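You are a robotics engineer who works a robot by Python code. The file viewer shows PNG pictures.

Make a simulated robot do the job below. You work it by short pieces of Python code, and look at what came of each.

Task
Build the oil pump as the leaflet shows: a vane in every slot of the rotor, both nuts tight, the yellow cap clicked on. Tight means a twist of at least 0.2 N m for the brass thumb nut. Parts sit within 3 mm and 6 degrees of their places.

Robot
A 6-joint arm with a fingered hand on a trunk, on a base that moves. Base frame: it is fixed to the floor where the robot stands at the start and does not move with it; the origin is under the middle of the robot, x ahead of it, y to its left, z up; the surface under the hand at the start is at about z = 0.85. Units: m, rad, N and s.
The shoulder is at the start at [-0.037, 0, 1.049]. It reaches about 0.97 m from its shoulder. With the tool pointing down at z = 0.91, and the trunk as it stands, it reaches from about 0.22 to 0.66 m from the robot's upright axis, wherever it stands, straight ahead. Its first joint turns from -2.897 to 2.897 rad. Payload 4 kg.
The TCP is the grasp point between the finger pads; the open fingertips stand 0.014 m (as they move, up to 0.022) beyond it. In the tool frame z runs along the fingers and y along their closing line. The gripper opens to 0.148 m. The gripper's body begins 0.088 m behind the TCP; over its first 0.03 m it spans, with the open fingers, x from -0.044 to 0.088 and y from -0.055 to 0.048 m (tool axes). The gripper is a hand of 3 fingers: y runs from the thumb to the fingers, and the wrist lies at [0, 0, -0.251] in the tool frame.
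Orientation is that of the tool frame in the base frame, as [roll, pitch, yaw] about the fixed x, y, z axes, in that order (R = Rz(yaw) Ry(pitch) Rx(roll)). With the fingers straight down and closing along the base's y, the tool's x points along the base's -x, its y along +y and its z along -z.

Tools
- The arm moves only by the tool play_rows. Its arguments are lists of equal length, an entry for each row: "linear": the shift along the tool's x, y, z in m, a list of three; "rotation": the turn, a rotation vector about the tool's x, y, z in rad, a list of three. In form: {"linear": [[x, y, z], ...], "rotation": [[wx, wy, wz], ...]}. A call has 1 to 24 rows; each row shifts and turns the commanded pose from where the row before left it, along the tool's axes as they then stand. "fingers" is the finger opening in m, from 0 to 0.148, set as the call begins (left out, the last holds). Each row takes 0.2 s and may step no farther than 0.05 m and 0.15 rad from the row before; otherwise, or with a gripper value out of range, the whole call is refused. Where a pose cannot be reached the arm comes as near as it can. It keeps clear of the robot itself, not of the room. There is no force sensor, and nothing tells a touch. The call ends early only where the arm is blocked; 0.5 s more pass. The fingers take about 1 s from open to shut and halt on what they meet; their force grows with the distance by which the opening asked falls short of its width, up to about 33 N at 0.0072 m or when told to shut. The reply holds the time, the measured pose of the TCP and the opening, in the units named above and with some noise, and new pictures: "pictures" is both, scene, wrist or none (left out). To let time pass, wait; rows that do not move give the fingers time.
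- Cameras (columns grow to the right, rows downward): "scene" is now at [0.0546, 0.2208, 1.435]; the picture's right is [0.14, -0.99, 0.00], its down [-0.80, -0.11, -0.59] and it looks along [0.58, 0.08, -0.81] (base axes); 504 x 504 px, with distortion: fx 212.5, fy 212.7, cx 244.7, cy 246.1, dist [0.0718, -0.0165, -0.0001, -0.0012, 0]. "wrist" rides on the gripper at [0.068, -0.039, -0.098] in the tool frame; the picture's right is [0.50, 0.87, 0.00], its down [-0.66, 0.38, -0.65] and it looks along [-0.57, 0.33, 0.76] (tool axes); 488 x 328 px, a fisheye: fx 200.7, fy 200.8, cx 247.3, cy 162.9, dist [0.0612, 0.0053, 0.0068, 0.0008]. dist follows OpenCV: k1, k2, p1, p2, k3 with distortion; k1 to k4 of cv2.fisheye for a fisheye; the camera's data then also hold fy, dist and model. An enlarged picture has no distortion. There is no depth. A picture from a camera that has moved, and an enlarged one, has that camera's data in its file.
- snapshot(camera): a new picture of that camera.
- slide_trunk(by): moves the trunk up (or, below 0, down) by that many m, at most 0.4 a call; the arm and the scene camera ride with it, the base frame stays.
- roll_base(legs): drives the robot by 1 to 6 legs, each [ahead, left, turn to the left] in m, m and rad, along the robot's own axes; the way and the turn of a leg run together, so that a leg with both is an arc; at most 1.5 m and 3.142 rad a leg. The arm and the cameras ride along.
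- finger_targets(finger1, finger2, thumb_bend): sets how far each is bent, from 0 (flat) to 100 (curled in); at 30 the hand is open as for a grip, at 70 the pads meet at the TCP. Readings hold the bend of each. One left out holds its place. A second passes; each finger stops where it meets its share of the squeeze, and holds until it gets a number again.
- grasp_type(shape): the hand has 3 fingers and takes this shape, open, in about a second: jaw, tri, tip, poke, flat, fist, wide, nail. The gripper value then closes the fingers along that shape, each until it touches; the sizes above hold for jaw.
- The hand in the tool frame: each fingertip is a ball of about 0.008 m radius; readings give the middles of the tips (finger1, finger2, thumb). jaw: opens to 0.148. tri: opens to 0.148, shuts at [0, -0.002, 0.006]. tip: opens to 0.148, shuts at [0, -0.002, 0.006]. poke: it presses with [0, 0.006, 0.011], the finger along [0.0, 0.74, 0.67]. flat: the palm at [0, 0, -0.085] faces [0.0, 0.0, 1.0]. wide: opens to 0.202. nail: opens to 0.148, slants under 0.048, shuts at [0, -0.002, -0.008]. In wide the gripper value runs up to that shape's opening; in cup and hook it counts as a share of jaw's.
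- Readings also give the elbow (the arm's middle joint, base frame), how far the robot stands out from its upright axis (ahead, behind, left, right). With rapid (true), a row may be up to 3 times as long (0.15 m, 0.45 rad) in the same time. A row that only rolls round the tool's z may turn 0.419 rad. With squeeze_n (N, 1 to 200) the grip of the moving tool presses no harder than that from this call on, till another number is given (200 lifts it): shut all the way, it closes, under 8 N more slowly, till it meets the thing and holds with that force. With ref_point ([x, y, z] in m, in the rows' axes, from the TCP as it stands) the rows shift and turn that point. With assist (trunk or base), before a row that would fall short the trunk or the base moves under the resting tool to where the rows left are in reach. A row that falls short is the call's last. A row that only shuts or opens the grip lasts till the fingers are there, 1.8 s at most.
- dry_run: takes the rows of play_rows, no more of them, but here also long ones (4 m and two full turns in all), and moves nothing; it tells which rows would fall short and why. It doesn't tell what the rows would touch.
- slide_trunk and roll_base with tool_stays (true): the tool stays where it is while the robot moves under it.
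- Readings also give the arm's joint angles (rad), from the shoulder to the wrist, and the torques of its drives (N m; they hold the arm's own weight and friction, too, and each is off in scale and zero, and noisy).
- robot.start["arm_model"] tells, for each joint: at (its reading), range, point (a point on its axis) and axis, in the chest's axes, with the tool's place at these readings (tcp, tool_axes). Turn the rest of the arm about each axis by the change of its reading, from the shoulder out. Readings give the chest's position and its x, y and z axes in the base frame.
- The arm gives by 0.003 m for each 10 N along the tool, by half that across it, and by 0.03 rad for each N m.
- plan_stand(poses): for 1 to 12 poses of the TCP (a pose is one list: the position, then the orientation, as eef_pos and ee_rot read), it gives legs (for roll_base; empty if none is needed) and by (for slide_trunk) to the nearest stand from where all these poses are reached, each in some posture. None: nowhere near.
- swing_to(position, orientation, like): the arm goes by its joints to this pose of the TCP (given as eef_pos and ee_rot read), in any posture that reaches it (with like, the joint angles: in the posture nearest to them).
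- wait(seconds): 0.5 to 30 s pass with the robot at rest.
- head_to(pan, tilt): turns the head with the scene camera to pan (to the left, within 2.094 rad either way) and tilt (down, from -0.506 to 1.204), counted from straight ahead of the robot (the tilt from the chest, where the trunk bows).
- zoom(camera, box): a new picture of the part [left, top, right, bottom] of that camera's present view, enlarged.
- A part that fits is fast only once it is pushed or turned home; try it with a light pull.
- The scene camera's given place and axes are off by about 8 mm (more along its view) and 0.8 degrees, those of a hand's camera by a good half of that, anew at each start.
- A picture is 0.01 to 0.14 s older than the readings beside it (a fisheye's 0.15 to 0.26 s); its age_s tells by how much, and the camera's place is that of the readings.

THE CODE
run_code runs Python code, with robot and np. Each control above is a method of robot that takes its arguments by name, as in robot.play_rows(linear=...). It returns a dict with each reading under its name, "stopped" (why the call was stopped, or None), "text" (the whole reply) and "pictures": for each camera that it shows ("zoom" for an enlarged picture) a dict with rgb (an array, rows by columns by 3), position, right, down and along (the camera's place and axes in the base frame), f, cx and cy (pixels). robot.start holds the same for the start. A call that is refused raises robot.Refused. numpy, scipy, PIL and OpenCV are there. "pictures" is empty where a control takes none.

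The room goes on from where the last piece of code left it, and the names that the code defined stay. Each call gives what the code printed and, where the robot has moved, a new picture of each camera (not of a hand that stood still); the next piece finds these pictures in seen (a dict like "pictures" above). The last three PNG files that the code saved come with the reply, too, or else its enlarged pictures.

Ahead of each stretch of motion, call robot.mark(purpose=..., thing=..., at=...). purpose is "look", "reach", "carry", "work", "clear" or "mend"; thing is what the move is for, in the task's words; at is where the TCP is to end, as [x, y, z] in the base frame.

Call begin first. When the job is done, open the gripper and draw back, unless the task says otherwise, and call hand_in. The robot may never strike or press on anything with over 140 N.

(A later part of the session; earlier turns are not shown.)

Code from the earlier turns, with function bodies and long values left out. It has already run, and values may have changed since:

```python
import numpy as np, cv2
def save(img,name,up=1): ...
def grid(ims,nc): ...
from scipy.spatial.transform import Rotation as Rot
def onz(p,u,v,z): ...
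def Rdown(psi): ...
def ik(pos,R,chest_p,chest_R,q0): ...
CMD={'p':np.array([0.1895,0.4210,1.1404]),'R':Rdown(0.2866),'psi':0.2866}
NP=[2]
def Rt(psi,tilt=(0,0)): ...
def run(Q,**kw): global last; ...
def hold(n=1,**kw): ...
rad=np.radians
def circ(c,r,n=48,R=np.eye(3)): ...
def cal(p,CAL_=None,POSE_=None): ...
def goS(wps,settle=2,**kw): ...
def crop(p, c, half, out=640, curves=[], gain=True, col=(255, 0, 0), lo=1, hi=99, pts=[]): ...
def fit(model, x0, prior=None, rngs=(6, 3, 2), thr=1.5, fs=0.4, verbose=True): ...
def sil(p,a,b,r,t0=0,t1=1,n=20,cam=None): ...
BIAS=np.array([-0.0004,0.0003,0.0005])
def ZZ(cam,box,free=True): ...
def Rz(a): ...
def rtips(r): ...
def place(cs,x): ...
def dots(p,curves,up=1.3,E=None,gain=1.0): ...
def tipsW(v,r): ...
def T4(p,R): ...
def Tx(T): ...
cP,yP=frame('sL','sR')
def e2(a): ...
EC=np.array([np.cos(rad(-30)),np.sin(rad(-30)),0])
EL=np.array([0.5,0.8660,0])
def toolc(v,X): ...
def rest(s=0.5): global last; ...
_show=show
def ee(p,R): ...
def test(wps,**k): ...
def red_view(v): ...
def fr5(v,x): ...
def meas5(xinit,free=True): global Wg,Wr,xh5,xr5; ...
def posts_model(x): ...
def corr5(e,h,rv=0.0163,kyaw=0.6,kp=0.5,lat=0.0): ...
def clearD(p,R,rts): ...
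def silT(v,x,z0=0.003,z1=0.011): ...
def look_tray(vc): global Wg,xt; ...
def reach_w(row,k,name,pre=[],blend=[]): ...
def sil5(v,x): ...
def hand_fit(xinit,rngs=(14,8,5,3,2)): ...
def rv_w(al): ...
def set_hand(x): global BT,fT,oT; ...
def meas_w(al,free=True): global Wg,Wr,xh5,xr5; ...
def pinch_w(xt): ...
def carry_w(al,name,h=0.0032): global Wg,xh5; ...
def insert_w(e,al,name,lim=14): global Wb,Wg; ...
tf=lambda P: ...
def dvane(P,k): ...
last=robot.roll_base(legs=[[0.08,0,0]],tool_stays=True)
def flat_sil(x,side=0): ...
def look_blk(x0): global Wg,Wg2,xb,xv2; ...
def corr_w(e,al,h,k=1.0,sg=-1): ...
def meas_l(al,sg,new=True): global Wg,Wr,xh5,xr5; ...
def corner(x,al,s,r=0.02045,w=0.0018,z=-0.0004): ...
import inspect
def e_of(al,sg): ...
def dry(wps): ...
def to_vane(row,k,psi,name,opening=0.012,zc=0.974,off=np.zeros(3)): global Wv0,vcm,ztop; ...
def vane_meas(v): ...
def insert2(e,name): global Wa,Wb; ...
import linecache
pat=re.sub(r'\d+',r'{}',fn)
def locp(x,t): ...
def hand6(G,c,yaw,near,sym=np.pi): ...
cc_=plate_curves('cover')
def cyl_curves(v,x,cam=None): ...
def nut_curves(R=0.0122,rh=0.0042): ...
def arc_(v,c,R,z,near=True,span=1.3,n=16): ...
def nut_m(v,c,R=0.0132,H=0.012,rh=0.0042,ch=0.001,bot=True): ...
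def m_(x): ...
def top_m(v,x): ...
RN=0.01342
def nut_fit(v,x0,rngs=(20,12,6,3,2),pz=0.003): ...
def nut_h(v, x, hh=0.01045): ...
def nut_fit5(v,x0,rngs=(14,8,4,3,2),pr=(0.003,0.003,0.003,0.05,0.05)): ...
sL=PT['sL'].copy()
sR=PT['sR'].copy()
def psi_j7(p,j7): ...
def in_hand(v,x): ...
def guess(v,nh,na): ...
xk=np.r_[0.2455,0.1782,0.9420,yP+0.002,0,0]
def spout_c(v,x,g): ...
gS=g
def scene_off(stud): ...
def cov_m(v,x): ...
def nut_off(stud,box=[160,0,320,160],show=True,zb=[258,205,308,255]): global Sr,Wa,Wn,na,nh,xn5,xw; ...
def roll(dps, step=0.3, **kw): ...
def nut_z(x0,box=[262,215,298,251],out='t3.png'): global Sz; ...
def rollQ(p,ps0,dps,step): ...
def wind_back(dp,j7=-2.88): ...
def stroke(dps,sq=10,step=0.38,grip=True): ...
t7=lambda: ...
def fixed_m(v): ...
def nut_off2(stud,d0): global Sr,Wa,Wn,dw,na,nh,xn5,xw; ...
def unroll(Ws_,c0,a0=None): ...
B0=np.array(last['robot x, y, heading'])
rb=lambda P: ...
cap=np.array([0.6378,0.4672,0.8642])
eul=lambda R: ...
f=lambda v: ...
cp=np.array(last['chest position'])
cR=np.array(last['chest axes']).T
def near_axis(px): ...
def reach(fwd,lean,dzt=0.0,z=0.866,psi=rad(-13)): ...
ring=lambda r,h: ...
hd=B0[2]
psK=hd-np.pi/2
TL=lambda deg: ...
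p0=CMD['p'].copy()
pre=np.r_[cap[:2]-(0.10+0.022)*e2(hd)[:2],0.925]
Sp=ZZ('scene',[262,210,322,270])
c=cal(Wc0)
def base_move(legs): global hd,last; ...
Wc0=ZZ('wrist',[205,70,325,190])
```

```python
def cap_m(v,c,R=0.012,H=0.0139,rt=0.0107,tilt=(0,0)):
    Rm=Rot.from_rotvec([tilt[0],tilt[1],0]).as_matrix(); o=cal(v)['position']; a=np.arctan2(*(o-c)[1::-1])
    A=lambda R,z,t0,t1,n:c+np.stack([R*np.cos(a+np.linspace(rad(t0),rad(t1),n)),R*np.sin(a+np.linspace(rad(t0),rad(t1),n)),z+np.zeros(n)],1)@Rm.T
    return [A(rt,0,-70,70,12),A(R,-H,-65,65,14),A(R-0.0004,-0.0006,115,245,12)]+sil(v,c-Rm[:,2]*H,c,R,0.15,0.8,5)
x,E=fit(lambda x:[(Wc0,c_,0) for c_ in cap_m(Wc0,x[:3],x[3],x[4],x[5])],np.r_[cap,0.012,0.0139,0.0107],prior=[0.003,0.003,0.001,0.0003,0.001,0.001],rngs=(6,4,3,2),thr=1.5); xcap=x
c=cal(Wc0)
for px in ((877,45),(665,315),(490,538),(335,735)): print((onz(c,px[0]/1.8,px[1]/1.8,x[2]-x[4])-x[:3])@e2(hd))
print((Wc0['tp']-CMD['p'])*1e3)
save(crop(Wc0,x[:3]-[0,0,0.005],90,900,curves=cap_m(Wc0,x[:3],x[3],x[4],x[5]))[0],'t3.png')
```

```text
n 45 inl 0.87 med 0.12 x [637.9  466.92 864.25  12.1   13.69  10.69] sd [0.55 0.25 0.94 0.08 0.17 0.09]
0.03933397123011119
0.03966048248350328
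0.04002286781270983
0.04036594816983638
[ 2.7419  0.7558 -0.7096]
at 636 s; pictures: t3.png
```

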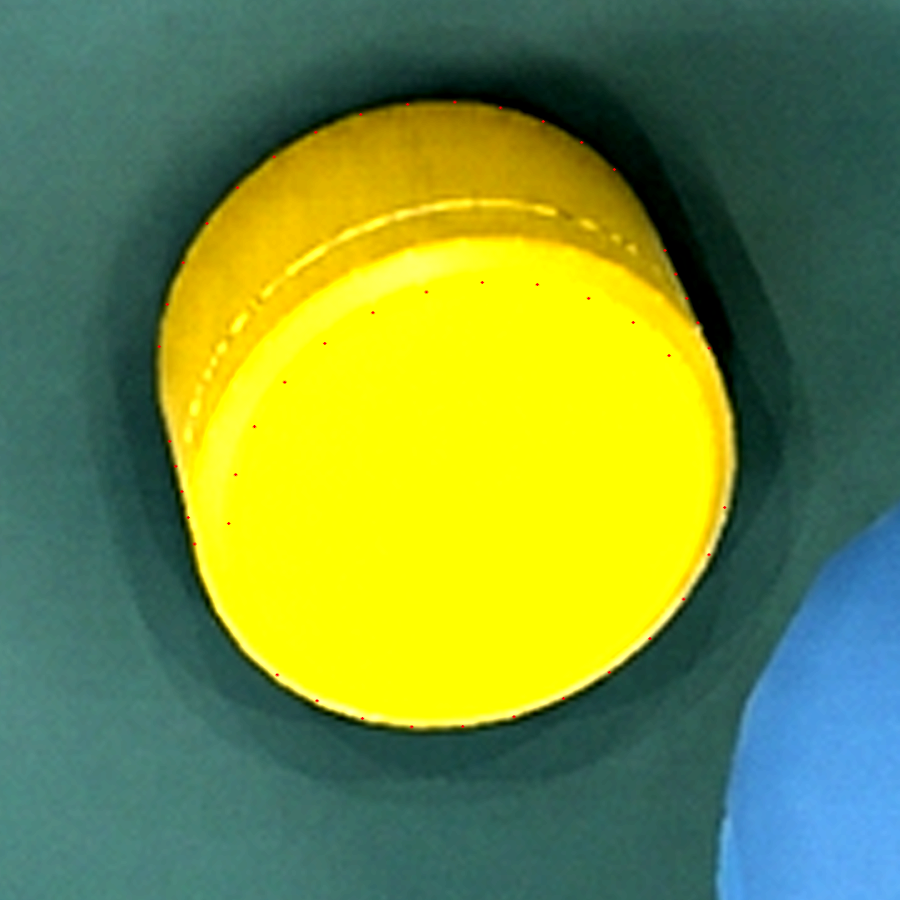

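```python
RC,HC=0.01205,0.0138
def cap_fit(v,c0,rngs=(12,8,4,3,2),pz=0.002):
    x,E=fit(lambda x:[(v,c_,0) for c_ in cap_m(v,x,RC,HC,0.01065)],c0,prior=[0.003,0.003,pz],rngs=rngs,thr=1.5); return x
xcp=cap_fit(Wc0,xcap[:3],(4,3,2)); b_=Wc0['tp']-CMD['p']; psK=CMD['psi']; hd=last['robot x, y, heading'][2]
R5=Rt(psK,TL(5)); gp=xcp-[0,0,0.0042]-R5@((-0.4*EC+0.5*EL)*1e-3+[0,0,0.006])-b_
cp=np.array(last['chest position']); cR=np.array(last['chest axes']).T
print(ik(gp+[0,0,0.015],Rt(psK,TL(5.5)),cp,cR,np.array(last['joint angles'])))
r=dry([(gp+[0,0,0.018],psK,TL(5.5)),(gp+[0,0,0.002],psK,TL(5))])
if 'every row' in r['text']:
    r=goS([(gp+[0,0,0.020],psK,TL(5.5)),(gp+[0,0,0.0015],psK,TL(5))],v=0.012,vstart=0.006,vend=0.003,blend=0.008,settle=0); rest(0.6); _show(last); print(rtips(last))
    Wc1=ZZ('wrist',[200,90,290,180]); xc1=cap_fit(Wc1,xcp,(24,14,8,4,3,2))
    print([((t-xc1)*1e3).round(1) for t in tipsW(Wc1,last)],toolc(Wc1,xc1))
    save(crop(Wc1,(244,244),244,900,curves=cap_m(Wc1,xc1,RC,HC,0.01065),gain=False)[0],'t3.png')
```

```text
n 42 inl 0.93 med 0.15 x [637.73 467.   864.6 ] sd [0.11 0.05 0.2 ]
(array([-0.0289,  0.7771,  0.    ,  0.7401, -0.0088,  1.3202,  0.027 ]), np.float64(5.1034452446277406e-14))
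every row is in reach
fingertips at the last pose, as now bent (base frame): [[0.644, 0.491, 0.863], [0.657, 0.447, 0.863], [0.613, 0.458, 0.859]]
t 638.0 pos [637.  466.2 868.1] err [ 3.1  0.2 -0.4] rerr [-5.  -0.8 -5.8] psi -73.4 open 0.0376 bend [60.0, 60.0, 60.0] q [-0.026, 0.817, 0.0, 0.703, -0.012, 1.325, 0.033] tau [0.12, -23.76, -0.36, -7.47, 0.11, -0.05, 0.03] 
([26.4, 26.8, 25.8], [0.0057, 0.0058, 0.0066])
n 44 inl 0.66 med 0.39 x [637.36 466.36 864.81] sd [0.05 0.04 0.09]
[array([ 6. , 25.1, -1.2]), array([ 18.4, -19.6,  -1.2]), array([-25.2,  -7.2,  -5.4])] [-0.0943  0.8699  3.4989]
at 638 s; pictures: scene, wrist, t3.png
```

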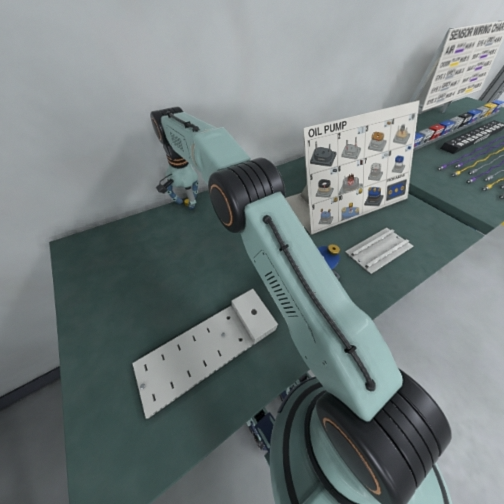

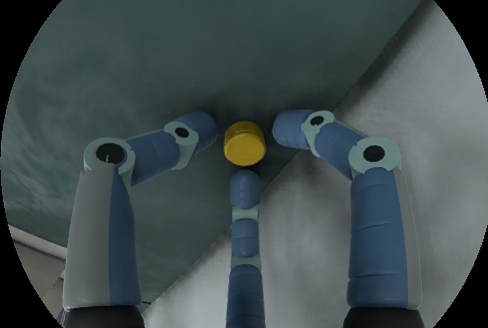

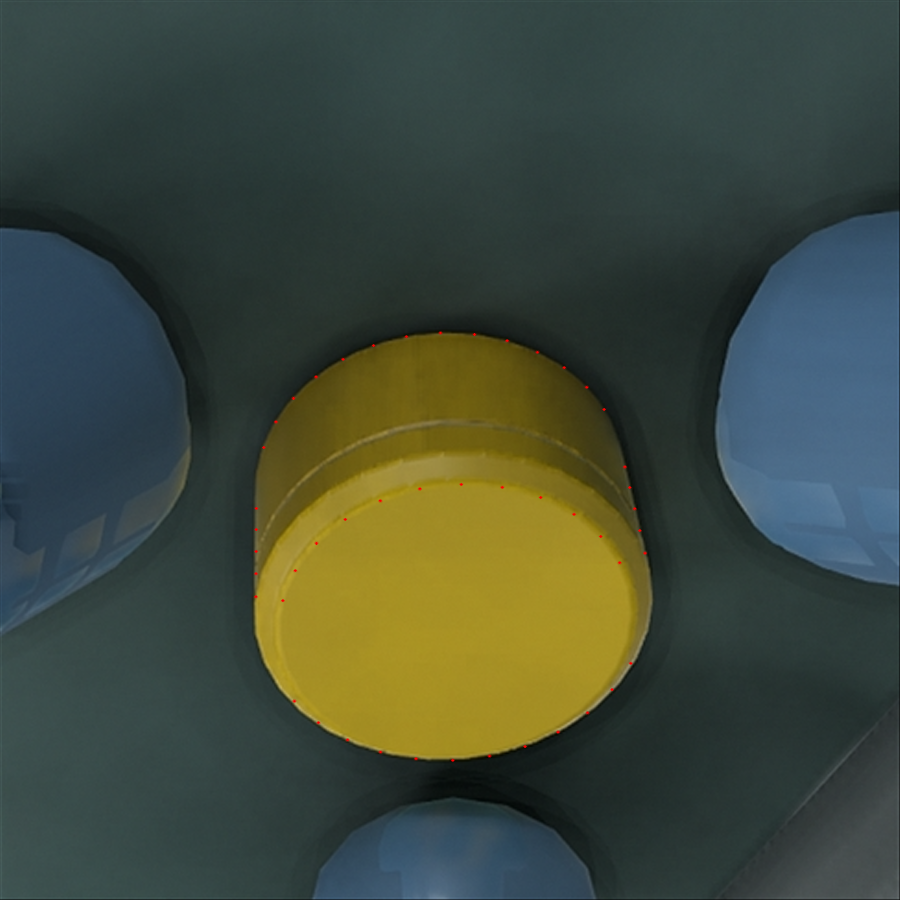

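```python
p=CMD['p'].copy(); tt=CMD['tilt'].copy()
run(np.array([np.r_[p-[0,0,z],psK,tt] for z in (0.0012,0.002)])); _show(last)
hold(2,fingers=0.0185,squeeze_n=10); rest(0.5); _show(last); print(rtips(last))
Wc1=ZZ('wrist',[200,90,290,180])
def cap_h(v,x):
    c=x[:3]; Rm=Rot.from_rotvec([x[3],x[4],0]).as_matrix(); o=cal(v)['position']; a=np.arctan2(*(o-c)[1::-1])
    A=lambda R,z,t0,t1,n:c+np.stack([R*np.cos(a+np.linspace(rad(t0),rad(t1),n)),R*np.sin(a+np.linspace(rad(t0),rad(t1),n)),z+np.zeros(n)],1)@Rm.T
    return [A(g_[0],0,-38,38,10),A(RC,-HC,-26,26,8),A(g_[1],-g_[2],-32,32,8),A(g_[3],-0.0006,95,150,7),A(g_[3],-0.0006,-150,-95,7)]
g_=[0.0109,RC,0.0012,0.0118]
xc5,E=fit(lambda x:[(Wc1,c_,0) for c_ in cap_h(Wc1,x)],np.r_[xc1,0,0],prior=[0.003,0.003,0.002,0.05,0.05],rngs=(14,8,4,3,2),thr=1.0)
print([((t-xc5[:3])*1e3).round(1) for t in tipsW(Wc1,last)],toolc(Wc1,xc5[:3]))
save(crop(Wc1,(244,280),200,900,curves=cap_h(Wc1,xc5),gain=False)[0],'t3.png')
```

```text
t 638.9 pos [637.1 466.2 868.3] err [3.2 0.2 1.8] rerr [-5.6  1.2 -5.8] psi -73.4 open 0.0369 bend [60.0, 60.0, 60.0] q [-0.026, 0.822, 0.0, 0.695, -0.012, 1.332, 0.033] tau [-0.45, -21.35, -0.25, -6.66, 0.19, -0.18, 0.04] 
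t 640.5 pos [638.2 464.9 865.2] err [ 4.3 -1.1 -1.3] rerr [-5.  -0.8 -5.8] psi -73.4 open 0.0242 bend [66.0, 66.0, 64.0] q [-0.026, 0.819, 0.0, 0.705, -0.012, 1.323, 0.033] tau [0.18, -23.12, -0.39, -7.37, 0.09, -0.09, 0.02] 
([17.3, 17.4, 17.6], [0.0051, 0.005, 0.0041])
n 36 inl 0.69 med 0.27 x [638.25 465.48 863.99   5.07   2.81] sd [0.06 0.05 0.1  3.37 2.73]
[array([ 4.3, 16.9, -2.5]), array([ 11.3, -11.8,  -2.5]), array([-17.9,  -4.4,  -3.9])] [-1.1384  0.6118  1.8527]
at 641 s; pictures: scene, wrist, t3.png
```

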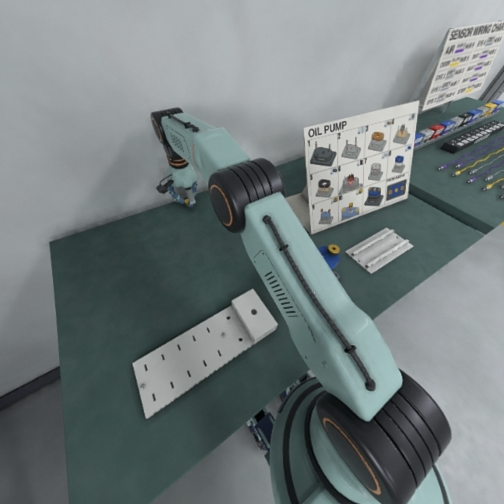

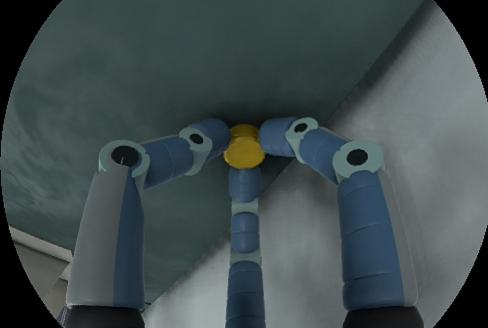

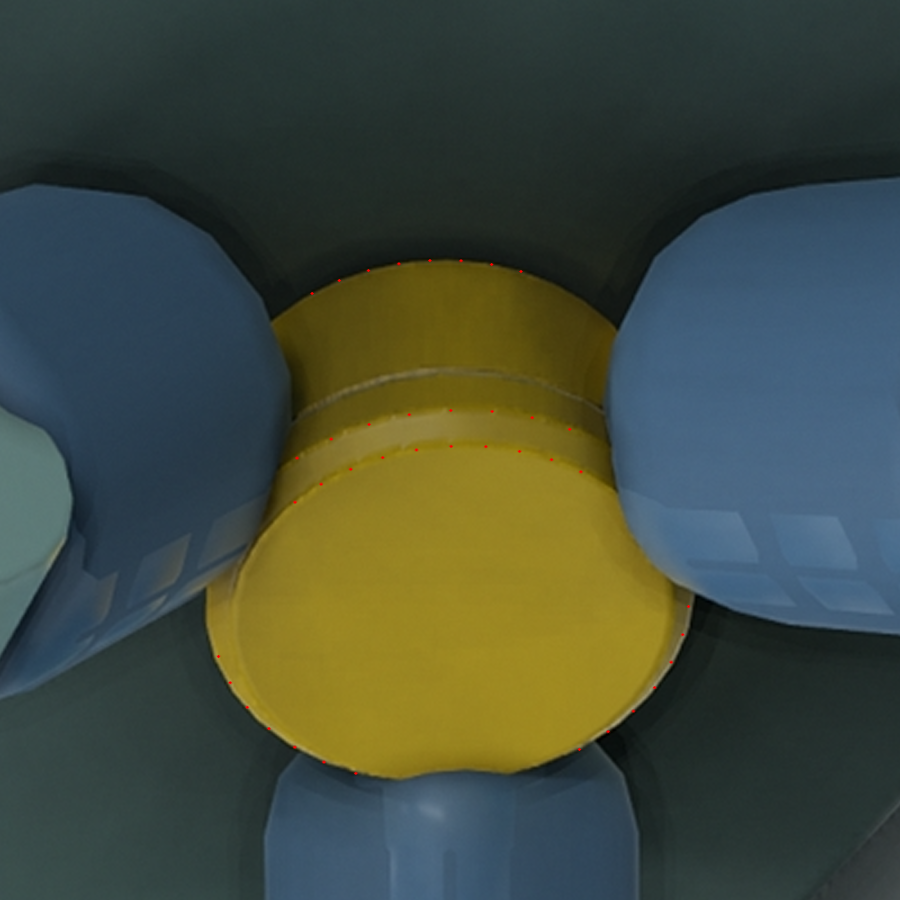

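```python
def cap5(v,nh,na,rngs=(14,8,4,3,2)):
    x,E=fit(lambda x:[(v,c_,0) for c_ in cap_h(v,x)],guess(v,nh,na),prior=[0.003,0.003,0.002,0.05,0.05],rngs=rngs,thr=1.0); return x
ch,ca=in_hand(Wc1,xc5); p0=CMD['p'].copy(); u_=e2(hd)
robot.mark(purpose='carry',thing='yellow cap',at=[xk[0],xk[1],0.96])
r=goS([(p0+[0,0,0.008]-0.002*u_,psK,tt),(p0+[0,0,0.055]-0.04*u_,psK,tt)],v=0.015,vstart=0.003,vend=0.006,blend=0.006,settle=0); rest(0.5); _show(last); print(rtips(last))
Wc2=ZZ('wrist',[200,90,290,180]); xc5=cap5(Wc2,ch,ca); ch,ca=in_hand(Wc2,xc5); print(toolc(Wc2,xc5[:3]))
save(crop(Wc2,(244,280),200,900,curves=cap_h(Wc2,xc5),gain=False)[0],'t3.png')
```

```text
t 642.6 pos [599.  454.3 920.5] err [ 3.5 -0.3 -1. ] rerr [-5.  -0.8 -5.8] psi -73.4 open 0.0242 bend [66.0, 66.0, 64.0] q [-0.03, 0.62, 0.0, 0.932, -0.014, 1.295, 0.037] tau [0.12, -21.4, -0.31, -7.74, 0.13, -0.05, 0.01] 
([16.6, 17.4, 17.6], [0.0045, 0.005, 0.0041])
n 33 inl 0.73 med 0.24 x [599.51 454.33 918.97  15.26  -4.37] sd [0.06 0.05 0.1  2.99 2.89]
[-1.0019  0.4438  1.905 ]
at 643 s; pictures: scene, wrist, t3.png
```

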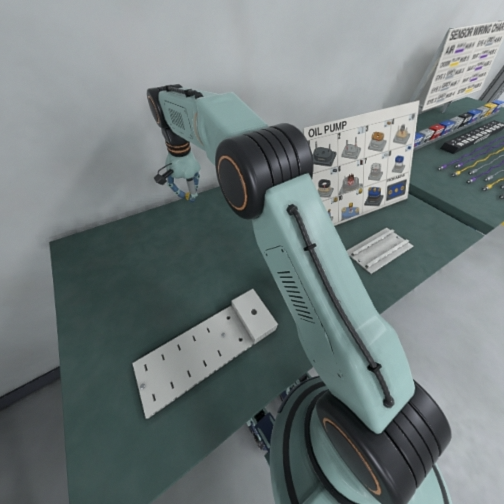

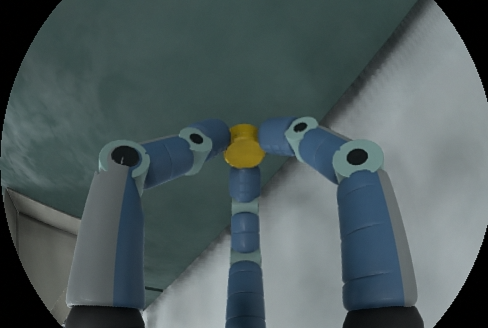

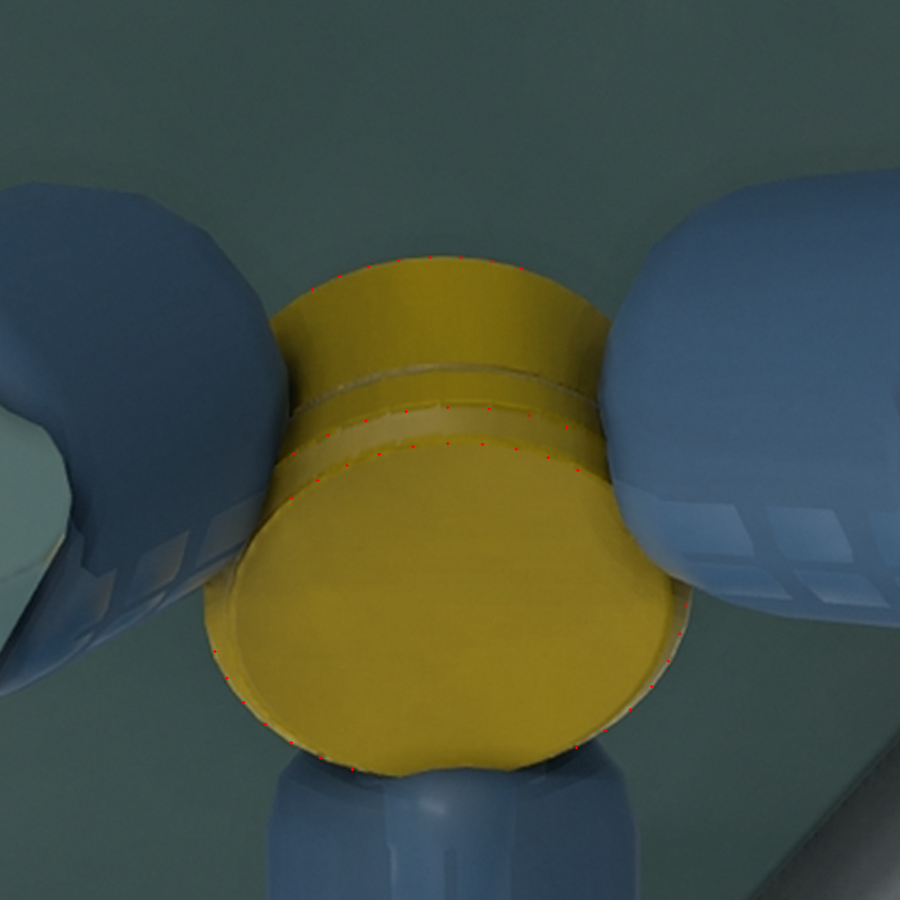

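```python
r=base_move([[-0.10,0,0]])
R0=CMD['R']; ax=R0@ca; dR=Rot.from_rotvec(np.cross(ax,[0,0,1.])).as_matrix(); x=Tx(T4(np.zeros(3),dR@R0@Rdown(0).T)); psS,tS=yP-np.pi,x[4:6]; print(np.degrees([x[3],psS]),tS)
spt=np.r_[xk[:2],xk[2]+gS[1]]
tp_=spt+[0,0,0.004+HC]-Rt(psS,tS)@ch-BIAS; p0=CMD['p'].copy()
r=dry([(np.r_[p0[:2]*0.7+tp_[:2]*0.3,0.995],psS,tS),(np.r_[tp_[:2],0.998],psS,tS),(tp_,psS,tS)])
if 'every row' in r['text']:
    r=goS([(np.r_[p0[:2]*0.65+tp_[:2]*0.35,0.998],psS,tS),(np.r_[tp_[:2],0.998],psS,tS),(tp_,psS,tS)],blend=[0.06,0.02],vstart=0.006,vend=0.004,acc=0.012,settle=0); rest(0.6); _show(last); print(rtips(last))
    Wc2=ZZ('wrist',[200,90,290,180]); xc5=cap5(Wc2,ch,ca); ch,ca=in_hand(Wc2,xc5); print(toolc(Wc2,xc5[:3]))
    Wa=ZZ('wrist',[170,20,350,200]); Sr=ZZ('scene',[268,205,318,255])
    nuts=lambda v:[c for s_ in (sL,sR) for c in top_m(v,np.r_[s_[:2],0.9571,RN])[:2]]
    save(grid([dots(Wa,place(cc_[:1],xk)+nuts(Wa)+cap_h(Wc2,xc5),1.8,gain=1.2),dots(Sr,place(cc_[:1],xk)+nuts(Sr),1.74,gain=1.2)],2),'t3.png')
```

```text
None [-0.0055  0.2555  0.289 ] [-0.099   0.2311  0.287 ]
t 644.0 pos [503.6 425.5 920.9] err [ 1.2 -3.5 -0.6] rerr [-4.4 -2.7 -3.8] psi -73.6 open 0.0237 bend [66.0, 66.0, 64.0] q [-0.03, 0.62, 0.0, 0.93, -0.014, 1.295, 0.037] tau [0.11, -21.69, -0.26, -7.15, 0.12, -0.13, 0.02] 
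[-73.5157 -73.1411] [ 0.0069 -0.0803]
every row is in reach
fingertips at the last pose, as now bent (base frame): [[0.248, 0.194, 0.967], [0.257, 0.165, 0.968], [0.228, 0.172, 0.965]]
t 648.2 pos [243.8 176.  971.5] err [-0.9 -2.2 -0.7] rerr [-1.1 -4.3 -7.3] psi -73.1 open 0.0221 bend [65.0, 66.0, 64.0] q [0.49, -0.19, 0.0, 2.054, 0.14, 1.016, -0.546] tau [0.71, -8.25, -0.21, -7.04, 0.15, -0.02, 0.01] 
([16.6, 17.4, 17.6], [0.0045, 0.005, 0.0041])
n 35 inl 0.69 med 0.37 x [246.   176.69 968.96 -34.05  17.19] sd [0.06 0.06 0.11 3.33 3.24]
[-1.1959  0.5762  2.5614]
at 648 s; pictures: scene, wrist, t3.png
```

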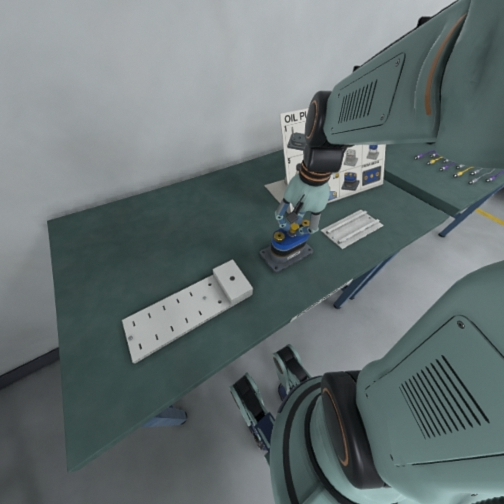

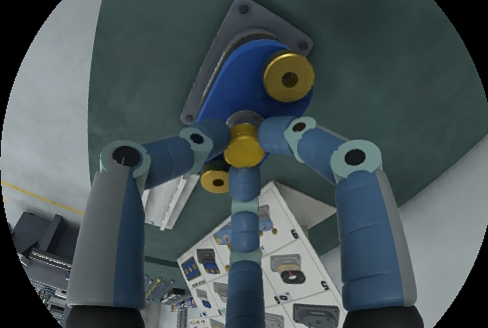

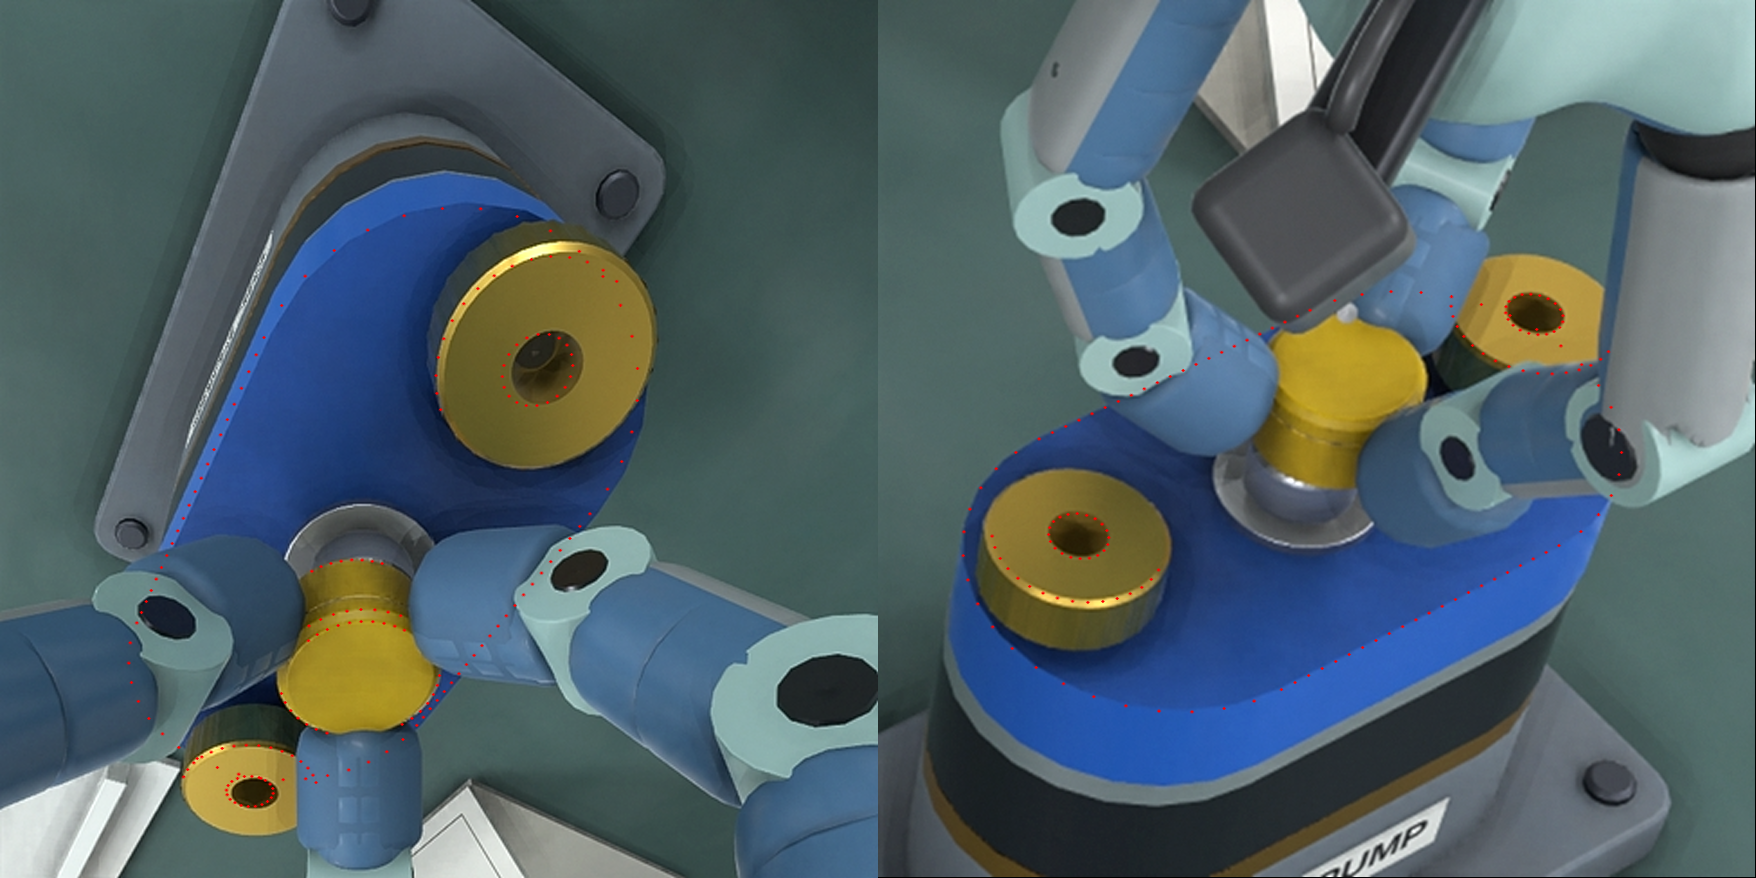

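```python
def pump_m(v):
    return [circ(np.r_[s_[:2],0.9571],RN*0.3253,20)[:-1] for s_ in (sL,sR)]+[arc_(v,np.r_[sL[:2],0.9571],RN*0.9403,0,True,1.3)]
def cap_off(d0):
    global Wc2,xc5,ch,ca,Wa,dw,fl,Sr
    Wc2=ZZ('wrist',[205,92,285,172]); xc5=cap5(Wc2,ch,ca,(8,4,3,2)); ch,ca=in_hand(Wc2,xc5); print('in hand',toolc(Wc2,xc5[:3]).round(2))
    Wa=ZZ('wrist',[180,45,330,195]); Sr=ZZ('scene',[275,212,311,248])
    dw,E=fit(lambda x:[(Wa,c+x,0) for c in pump_m(Wa)],d0,prior=[0.003,0.003,0.001],rngs=(10,6,4,3,2),thr=3)
    f0=np.r_[xk[:2],xk[2]+gS[3]]+dw
    fl,E=fit(lambda x:[(Wc2,arc_(Wc2,np.r_[x,f0[2]],gS[2],0,True,1.15),0)],f0[:2],prior=[0.001,0.001],rngs=(8,4,3,2),thr=3)
    ax=Wc2['tR']@ca; bot=xc5[:3]-ax*HC; d=bot-np.r_[fl,spt[2]+dw[2]]; print('cap bottom - spout top',(d*1e3).round(2),'via nuts',((bot-spt-dw)*1e3).round(2),'tilt',(xc5[3:]*1e3).round())
    save(np.hstack([crop(Wc2,(244,244),244,900,curves=cap_h(Wc2,xc5)+[arc_(Wc2,np.r_[fl,f0[2]],gS[2],0,True,1.15)],gain=False)[0],cv2.resize(Sr['rgb'],(900,900),interpolation=cv2.INTER_CUBIC)]),'t3.png')
    return d
d=cap_off(np.array([0.001,0.0005,0]))
```

```text
n 35 inl 0.57 med 0.35 x [246.05 176.67 968.89 -33.9   19.54] sd [0.06 0.05 0.1  2.73 2.51]
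in hand [-1.25  0.59  2.64]
n 53 inl 0.92 med 0.16 x [0.13 1.13 1.15] sd [0.03 0.02 0.06]
n 16 inl 0.69 med 0.38 x [245.56 179.32] sd [0.03 0.02]
cap bottom - spout top [ 0.22 -3.12  0.89] via nuts [ 0.15 -3.13  0.89] tilt [-34.  20.]
at 648 s; pictures: t3.png
```

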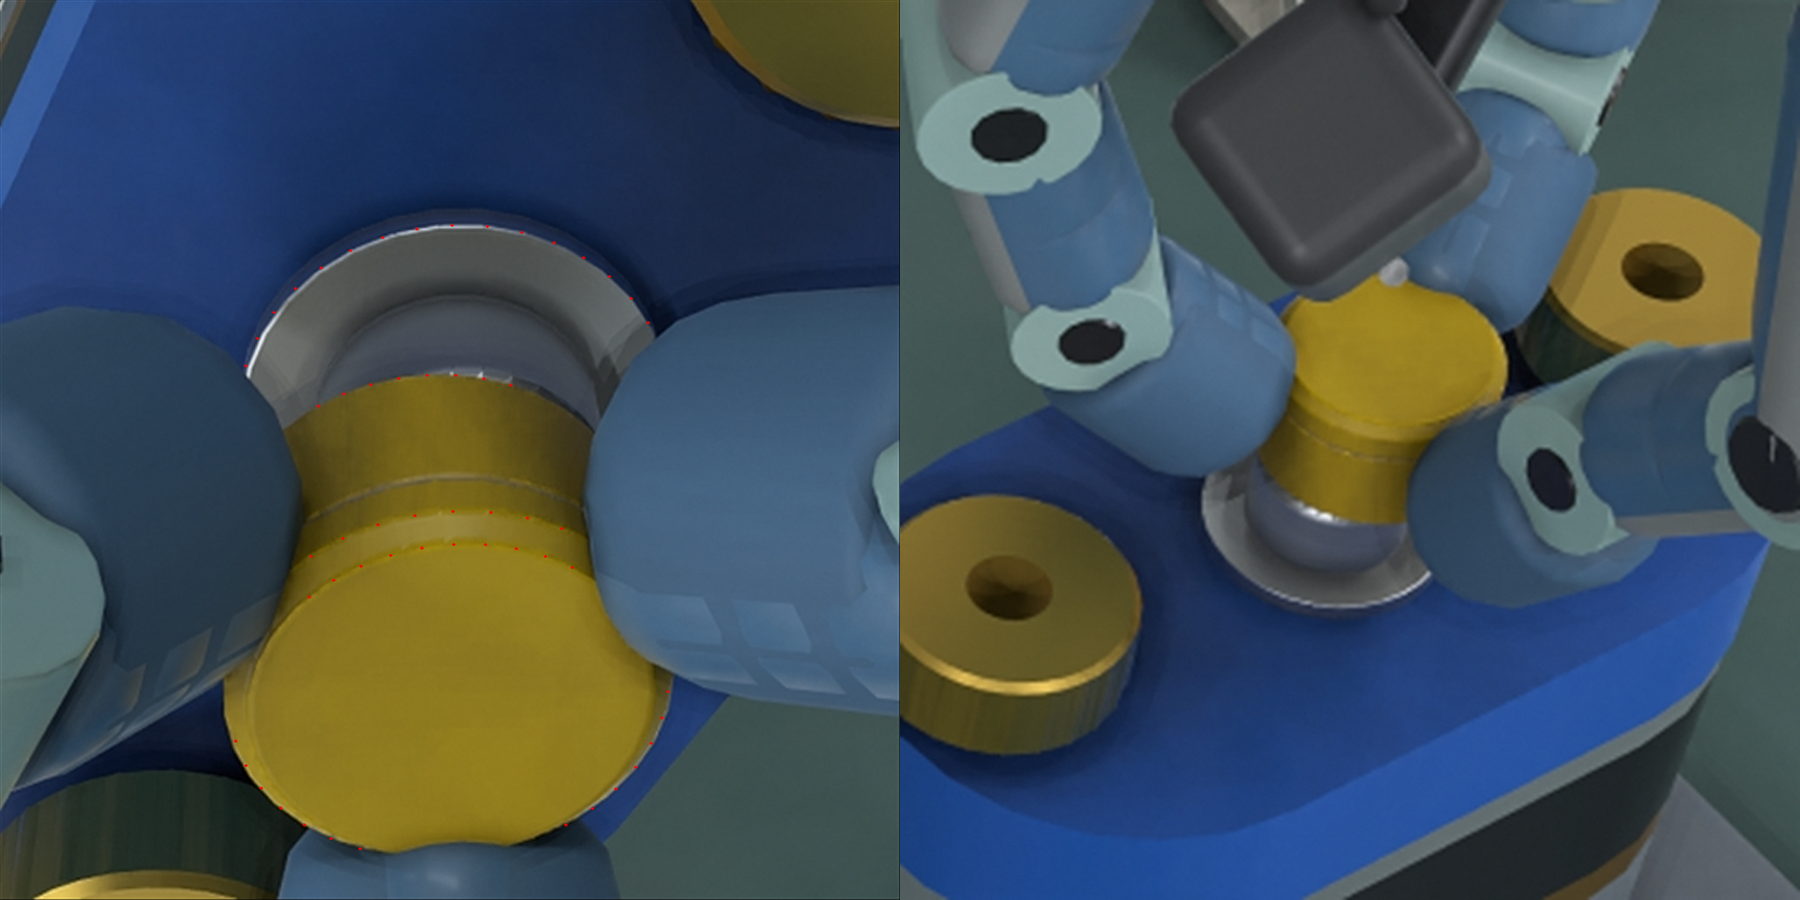

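```python
def cap_scene():
    dS,E=fit(lambda x:[(Sr,c+x,0) for c in pump_m(Sr)+[arc_(Sr,np.r_[xk[:2],xk[2]+gS[3]],gS[2],0,True,0.8)]],np.zeros(3),prior=[0.002,0.002,0.0002],rngs=(8,5,3,2),thr=3)
    zt=xc5[2]-dw[2]+dS[2]
    m=lambda x:cap_h(Sr,np.r_[x,zt,xc5[3:]])[:3]+cap_h(Sr,np.r_[x,zt,xc5[3:]])[3:4]
    xs,E=fit(lambda x:[(Sr,c,0) for c in m(x)],xc5[:2]-dw[:2]+dS[:2],prior=[0.002,0.002],rngs=(6,4,3,2),thr=1.5)
    print('scene',((np.r_[xs,zt]-(Wc2['tR']@ca)*HC-spt-dS)*1e3).round(2))
cap_scene()
def cap_move(d,dz,k=1.0,n=3):
    R0=CMD['R']; ax=Wc2['tR']@ca; dR=Rot.from_rotvec(k*np.cross(ax,[0,0,1.])).as_matrix(); x=Tx(T4(np.zeros(3),dR@R0@Rdown(0).T)); x[3]+=2*np.pi*np.round((CMD['psi']-x[3])/(2*np.pi))
    bt=ch-ca*HC; q=np.r_[CMD['p']+(R0-Rt(x[3],x[4:6]))@bt-[d[0],d[1],-dz],x[3:6]]; q0=np.r_[CMD['p'],CMD['psi'],CMD['tilt']]
    return run(np.array([q0+(q-q0)*t for t in np.linspace(0,1,n+1)[1:]]))
cap_move(d*0.9,0.0006,0.8); rest(0.5); _show(last); print(rtips(last))
d=cap_off(dw); cap_scene()
```

```text
n 67 inl 0.72 med 0.44 x [-0.15  0.03  0.42] sd [0.13 0.08 0.15]
n 30 inl 0.7 med 0.41 x [246.01 175.43] sd [0.04 0.04]
scene [ 0.39 -3.27  0.89]
t 649.7 pos [244.6 178.2 970.7] err [ 0.3 -2.4 -2.1] rerr [-5.2 -2.6 -9.2] psi -73.2 open 0.0224 bend [66.0, 65.0, 64.0] q [0.501, -0.199, 0.0, 2.063, 0.173, 1.009, -0.572] tau [0.73, -7.99, -0.21, -7.19, 0.16, -0.03, 0.03] 
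([16.6, 17.4, 17.6], [0.0045, 0.005, 0.0041])
n 34 inl 0.56 med 0.3 x [245.87 179.41 969.31   2.6    7.1 ] sd [0.06 0.05 0.09 3.27 2.49]
in hand [-1.37  0.46  2.52]
n 53 inl 0.98 med 0.2 x [-0.29  0.99  0.59] sd [0.03 0.02 0.06]
n 14 inl 0.79 med 0.21 x [245.08 179.15] sd [0.03 0.02]
cap bottom - spout top [0.69 0.29 1.85] via nuts [0.56 0.25 1.85] tilt [3. 7.]
n 65 inl 0.66 med 0.47 x [-0.16  0.05  0.42] sd [0.13 0.08 0.16]
n 29 inl 0.62 med 0.36 x [246.24 178.36] sd [0.04 0.04]
scene [0.81 0.15 1.85]
at 650 s; pictures: scene, wrist, t3.png
```

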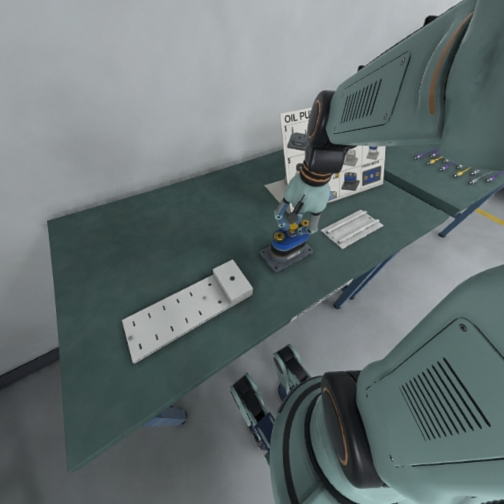

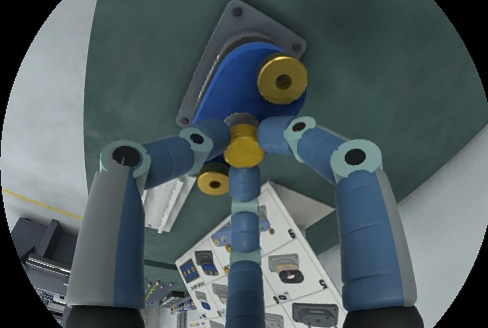

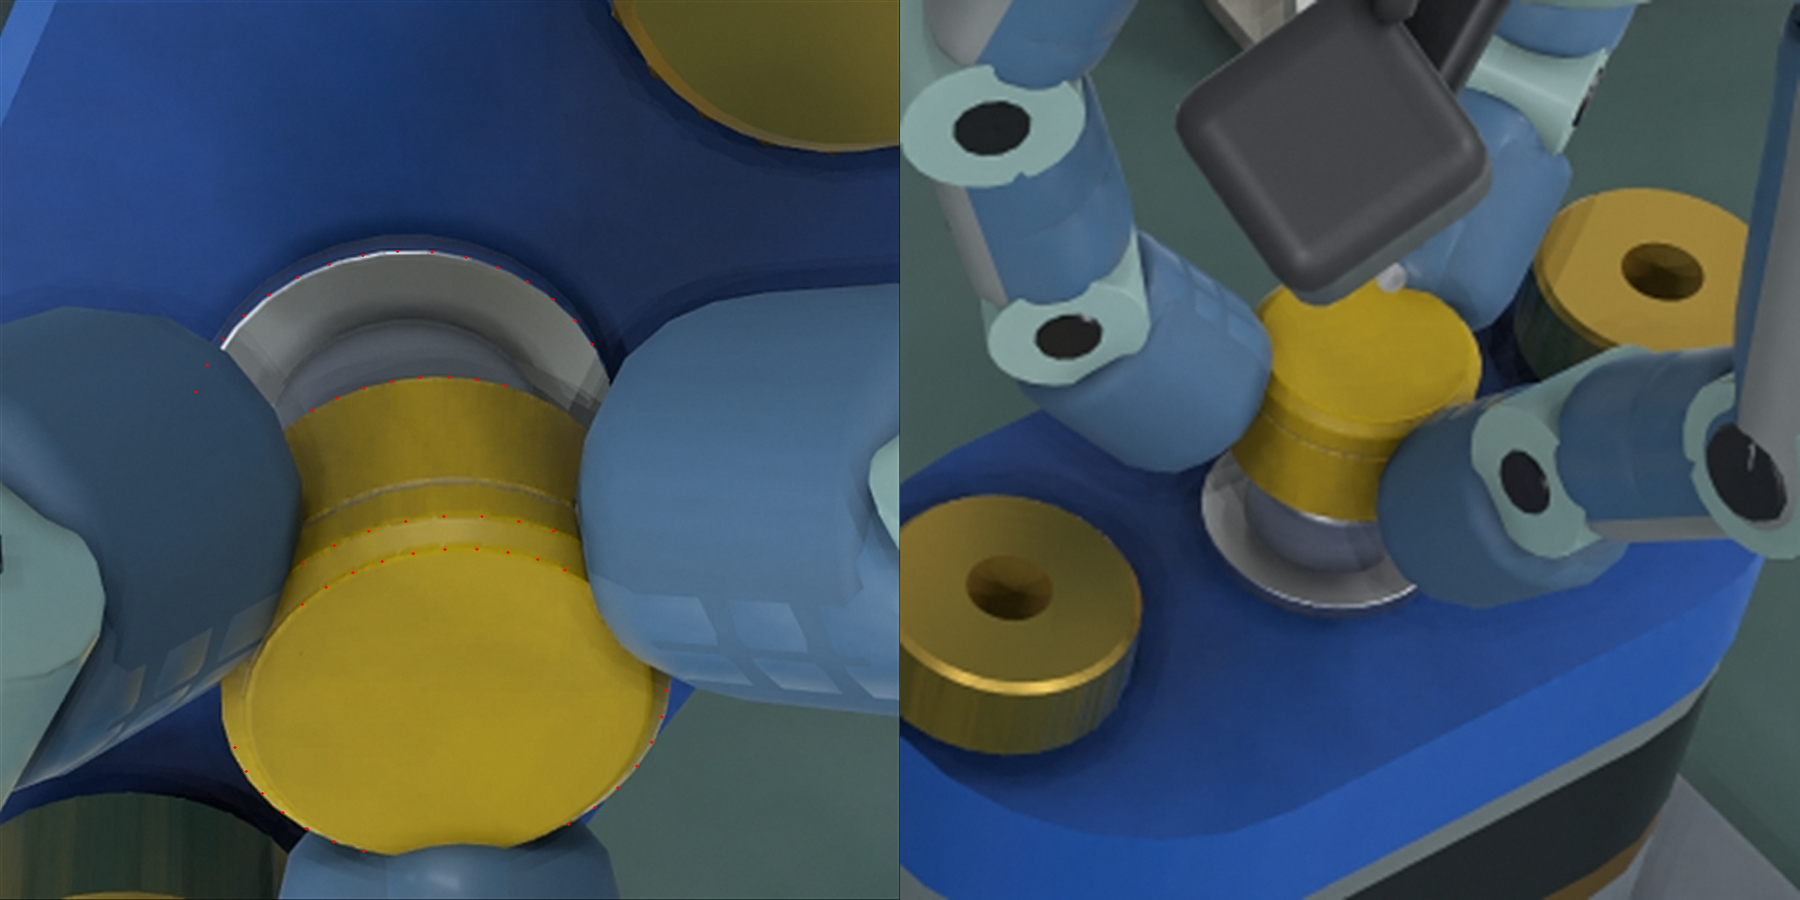

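```python
p=CMD['p']-[0.0006,0.0002,0]; ps=CMD['psi']; tt=CMD['tilt'].copy()
run(np.array([np.r_[p-[0,0,z],ps,tt] for z in (0.0005,0.002,0.004,0.006,0.0075)])); rest(0.5); _show(last); print(rtips(last))
d=cap_off(dw)
```

```text
t 651.6 pos [242.9 178.8 965. ] err [-0.8 -1.6 -0.3] rerr [-5.2 -2.6 -9.2] psi -73.2 open 0.0219 bend [67.0, 66.0, 64.0] q [0.499, -0.194, 0.0, 2.077, 0.175, 0.988, -0.574] tau [0.56, -8.24, -0.32, -6.72, 0.27, 0.16, 0.03] 
([15.0, 15.6, 16.7], [0.0039, 0.005, 0.0043])
n 30 inl 0.7 med 0.29 x [245.27 178.87 963.5  -25.05  39.04] sd [0.06 0.05 0.1  3.31 2.6 ]
in hand [-1.82  0.73  2.  ]
n 53 inl 0.98 med 0.16 x [-0.76  0.54  0.62] sd [0.03 0.02 0.05]
n 11 inl 1.0 med 0.23 x [244.63 178.68] sd [0.03 0.03]
cap bottom - spout top [ 0.1  -0.15 -3.97] via nuts [-0.01 -0.21 -3.97] tilt [-25.  39.]
at 652 s; pictures: scene, wrist, t3.png
```

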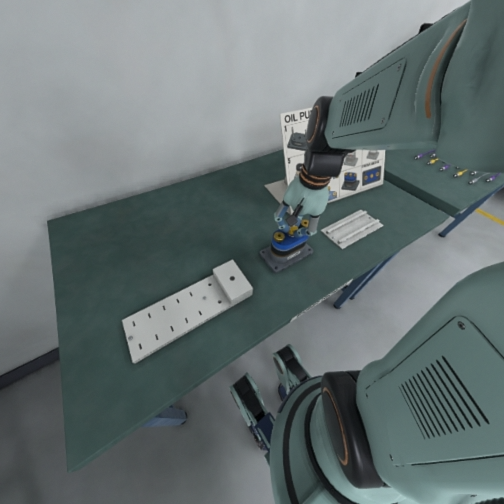

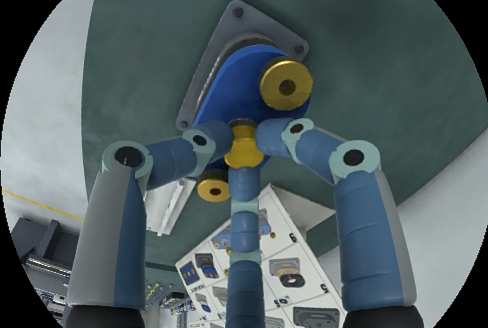

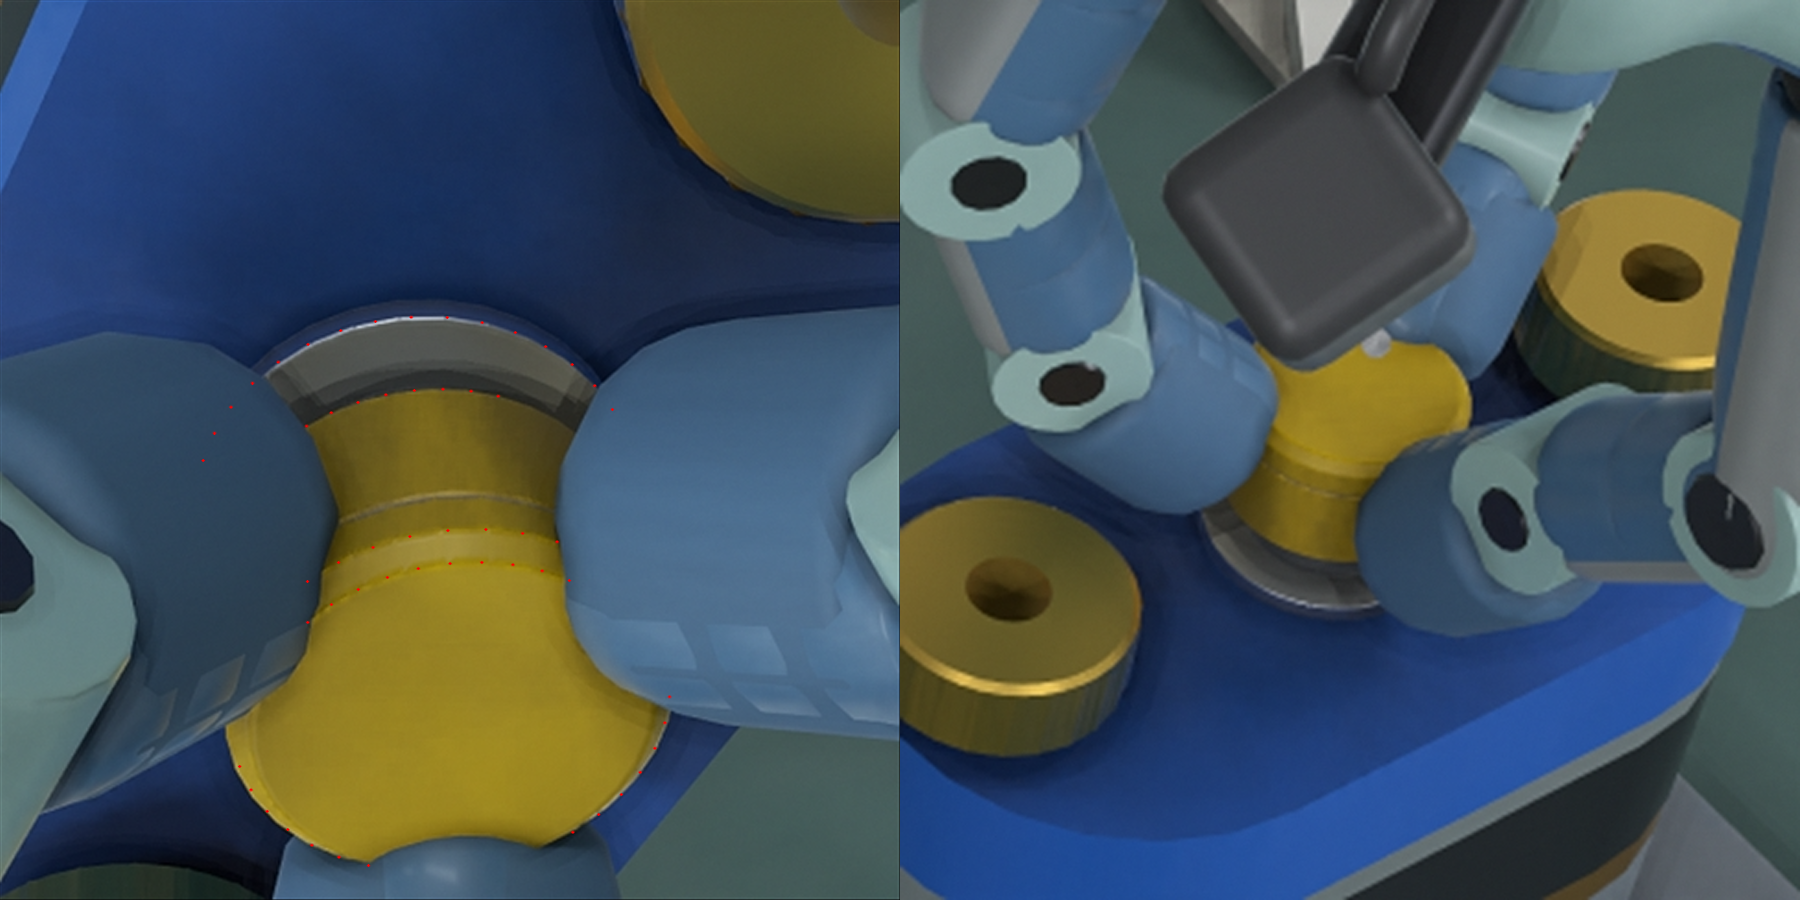

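```python
robot.mark(purpose='work',thing='yellow cap (press until it clicks)',at=(CMD['p']-[0,0,0.007]).tolist())
p=CMD['p'].copy()
run(np.array([np.r_[p-[0,0,z],ps,tt] for z in (0.0015,0.003,0.0045)])); rest(0.5); _show(last); print(rtips(last))
d=cap_off(dw)
```

```text
t 653.1 pos [242.7 179.3 962.8] err [-1.  -1.1  2. ] rerr [-4.8 -7.7 -7.3] psi -73.2 open 0.0191 bend [69.0, 68.0, 65.0] q [0.501, -0.192, 0.0, 2.082, 0.178, 0.981, -0.578] tau [0.56, -5.38, -0.23, -4.73, 0.1, 0.01, -0.02] 
([12.3, 13.0, 13.8], [0.0032, 0.0043, 0.0045])
n 12 inl 0.67 med 0.16 x [245.19 179.22 959.99 -64.86  63.04] sd [0.1  0.1  0.15 6.54 5.04]
in hand [-1.77  0.64  2.47]
n 49 inl 0.96 med 0.16 x [-0.31  0.97 -0.79] sd [0.03 0.02 0.06]
n 10 inl 0.9 med 0.16 x [245.12 179.2 ] sd [0.03 0.04]
cap bottom - spout top [-0.8  -0.87 -6.02] via nuts [-0.87 -0.84 -6.02] tilt [-65.  63.]
at 653 s; pictures: scene, wrist, t3.png
```

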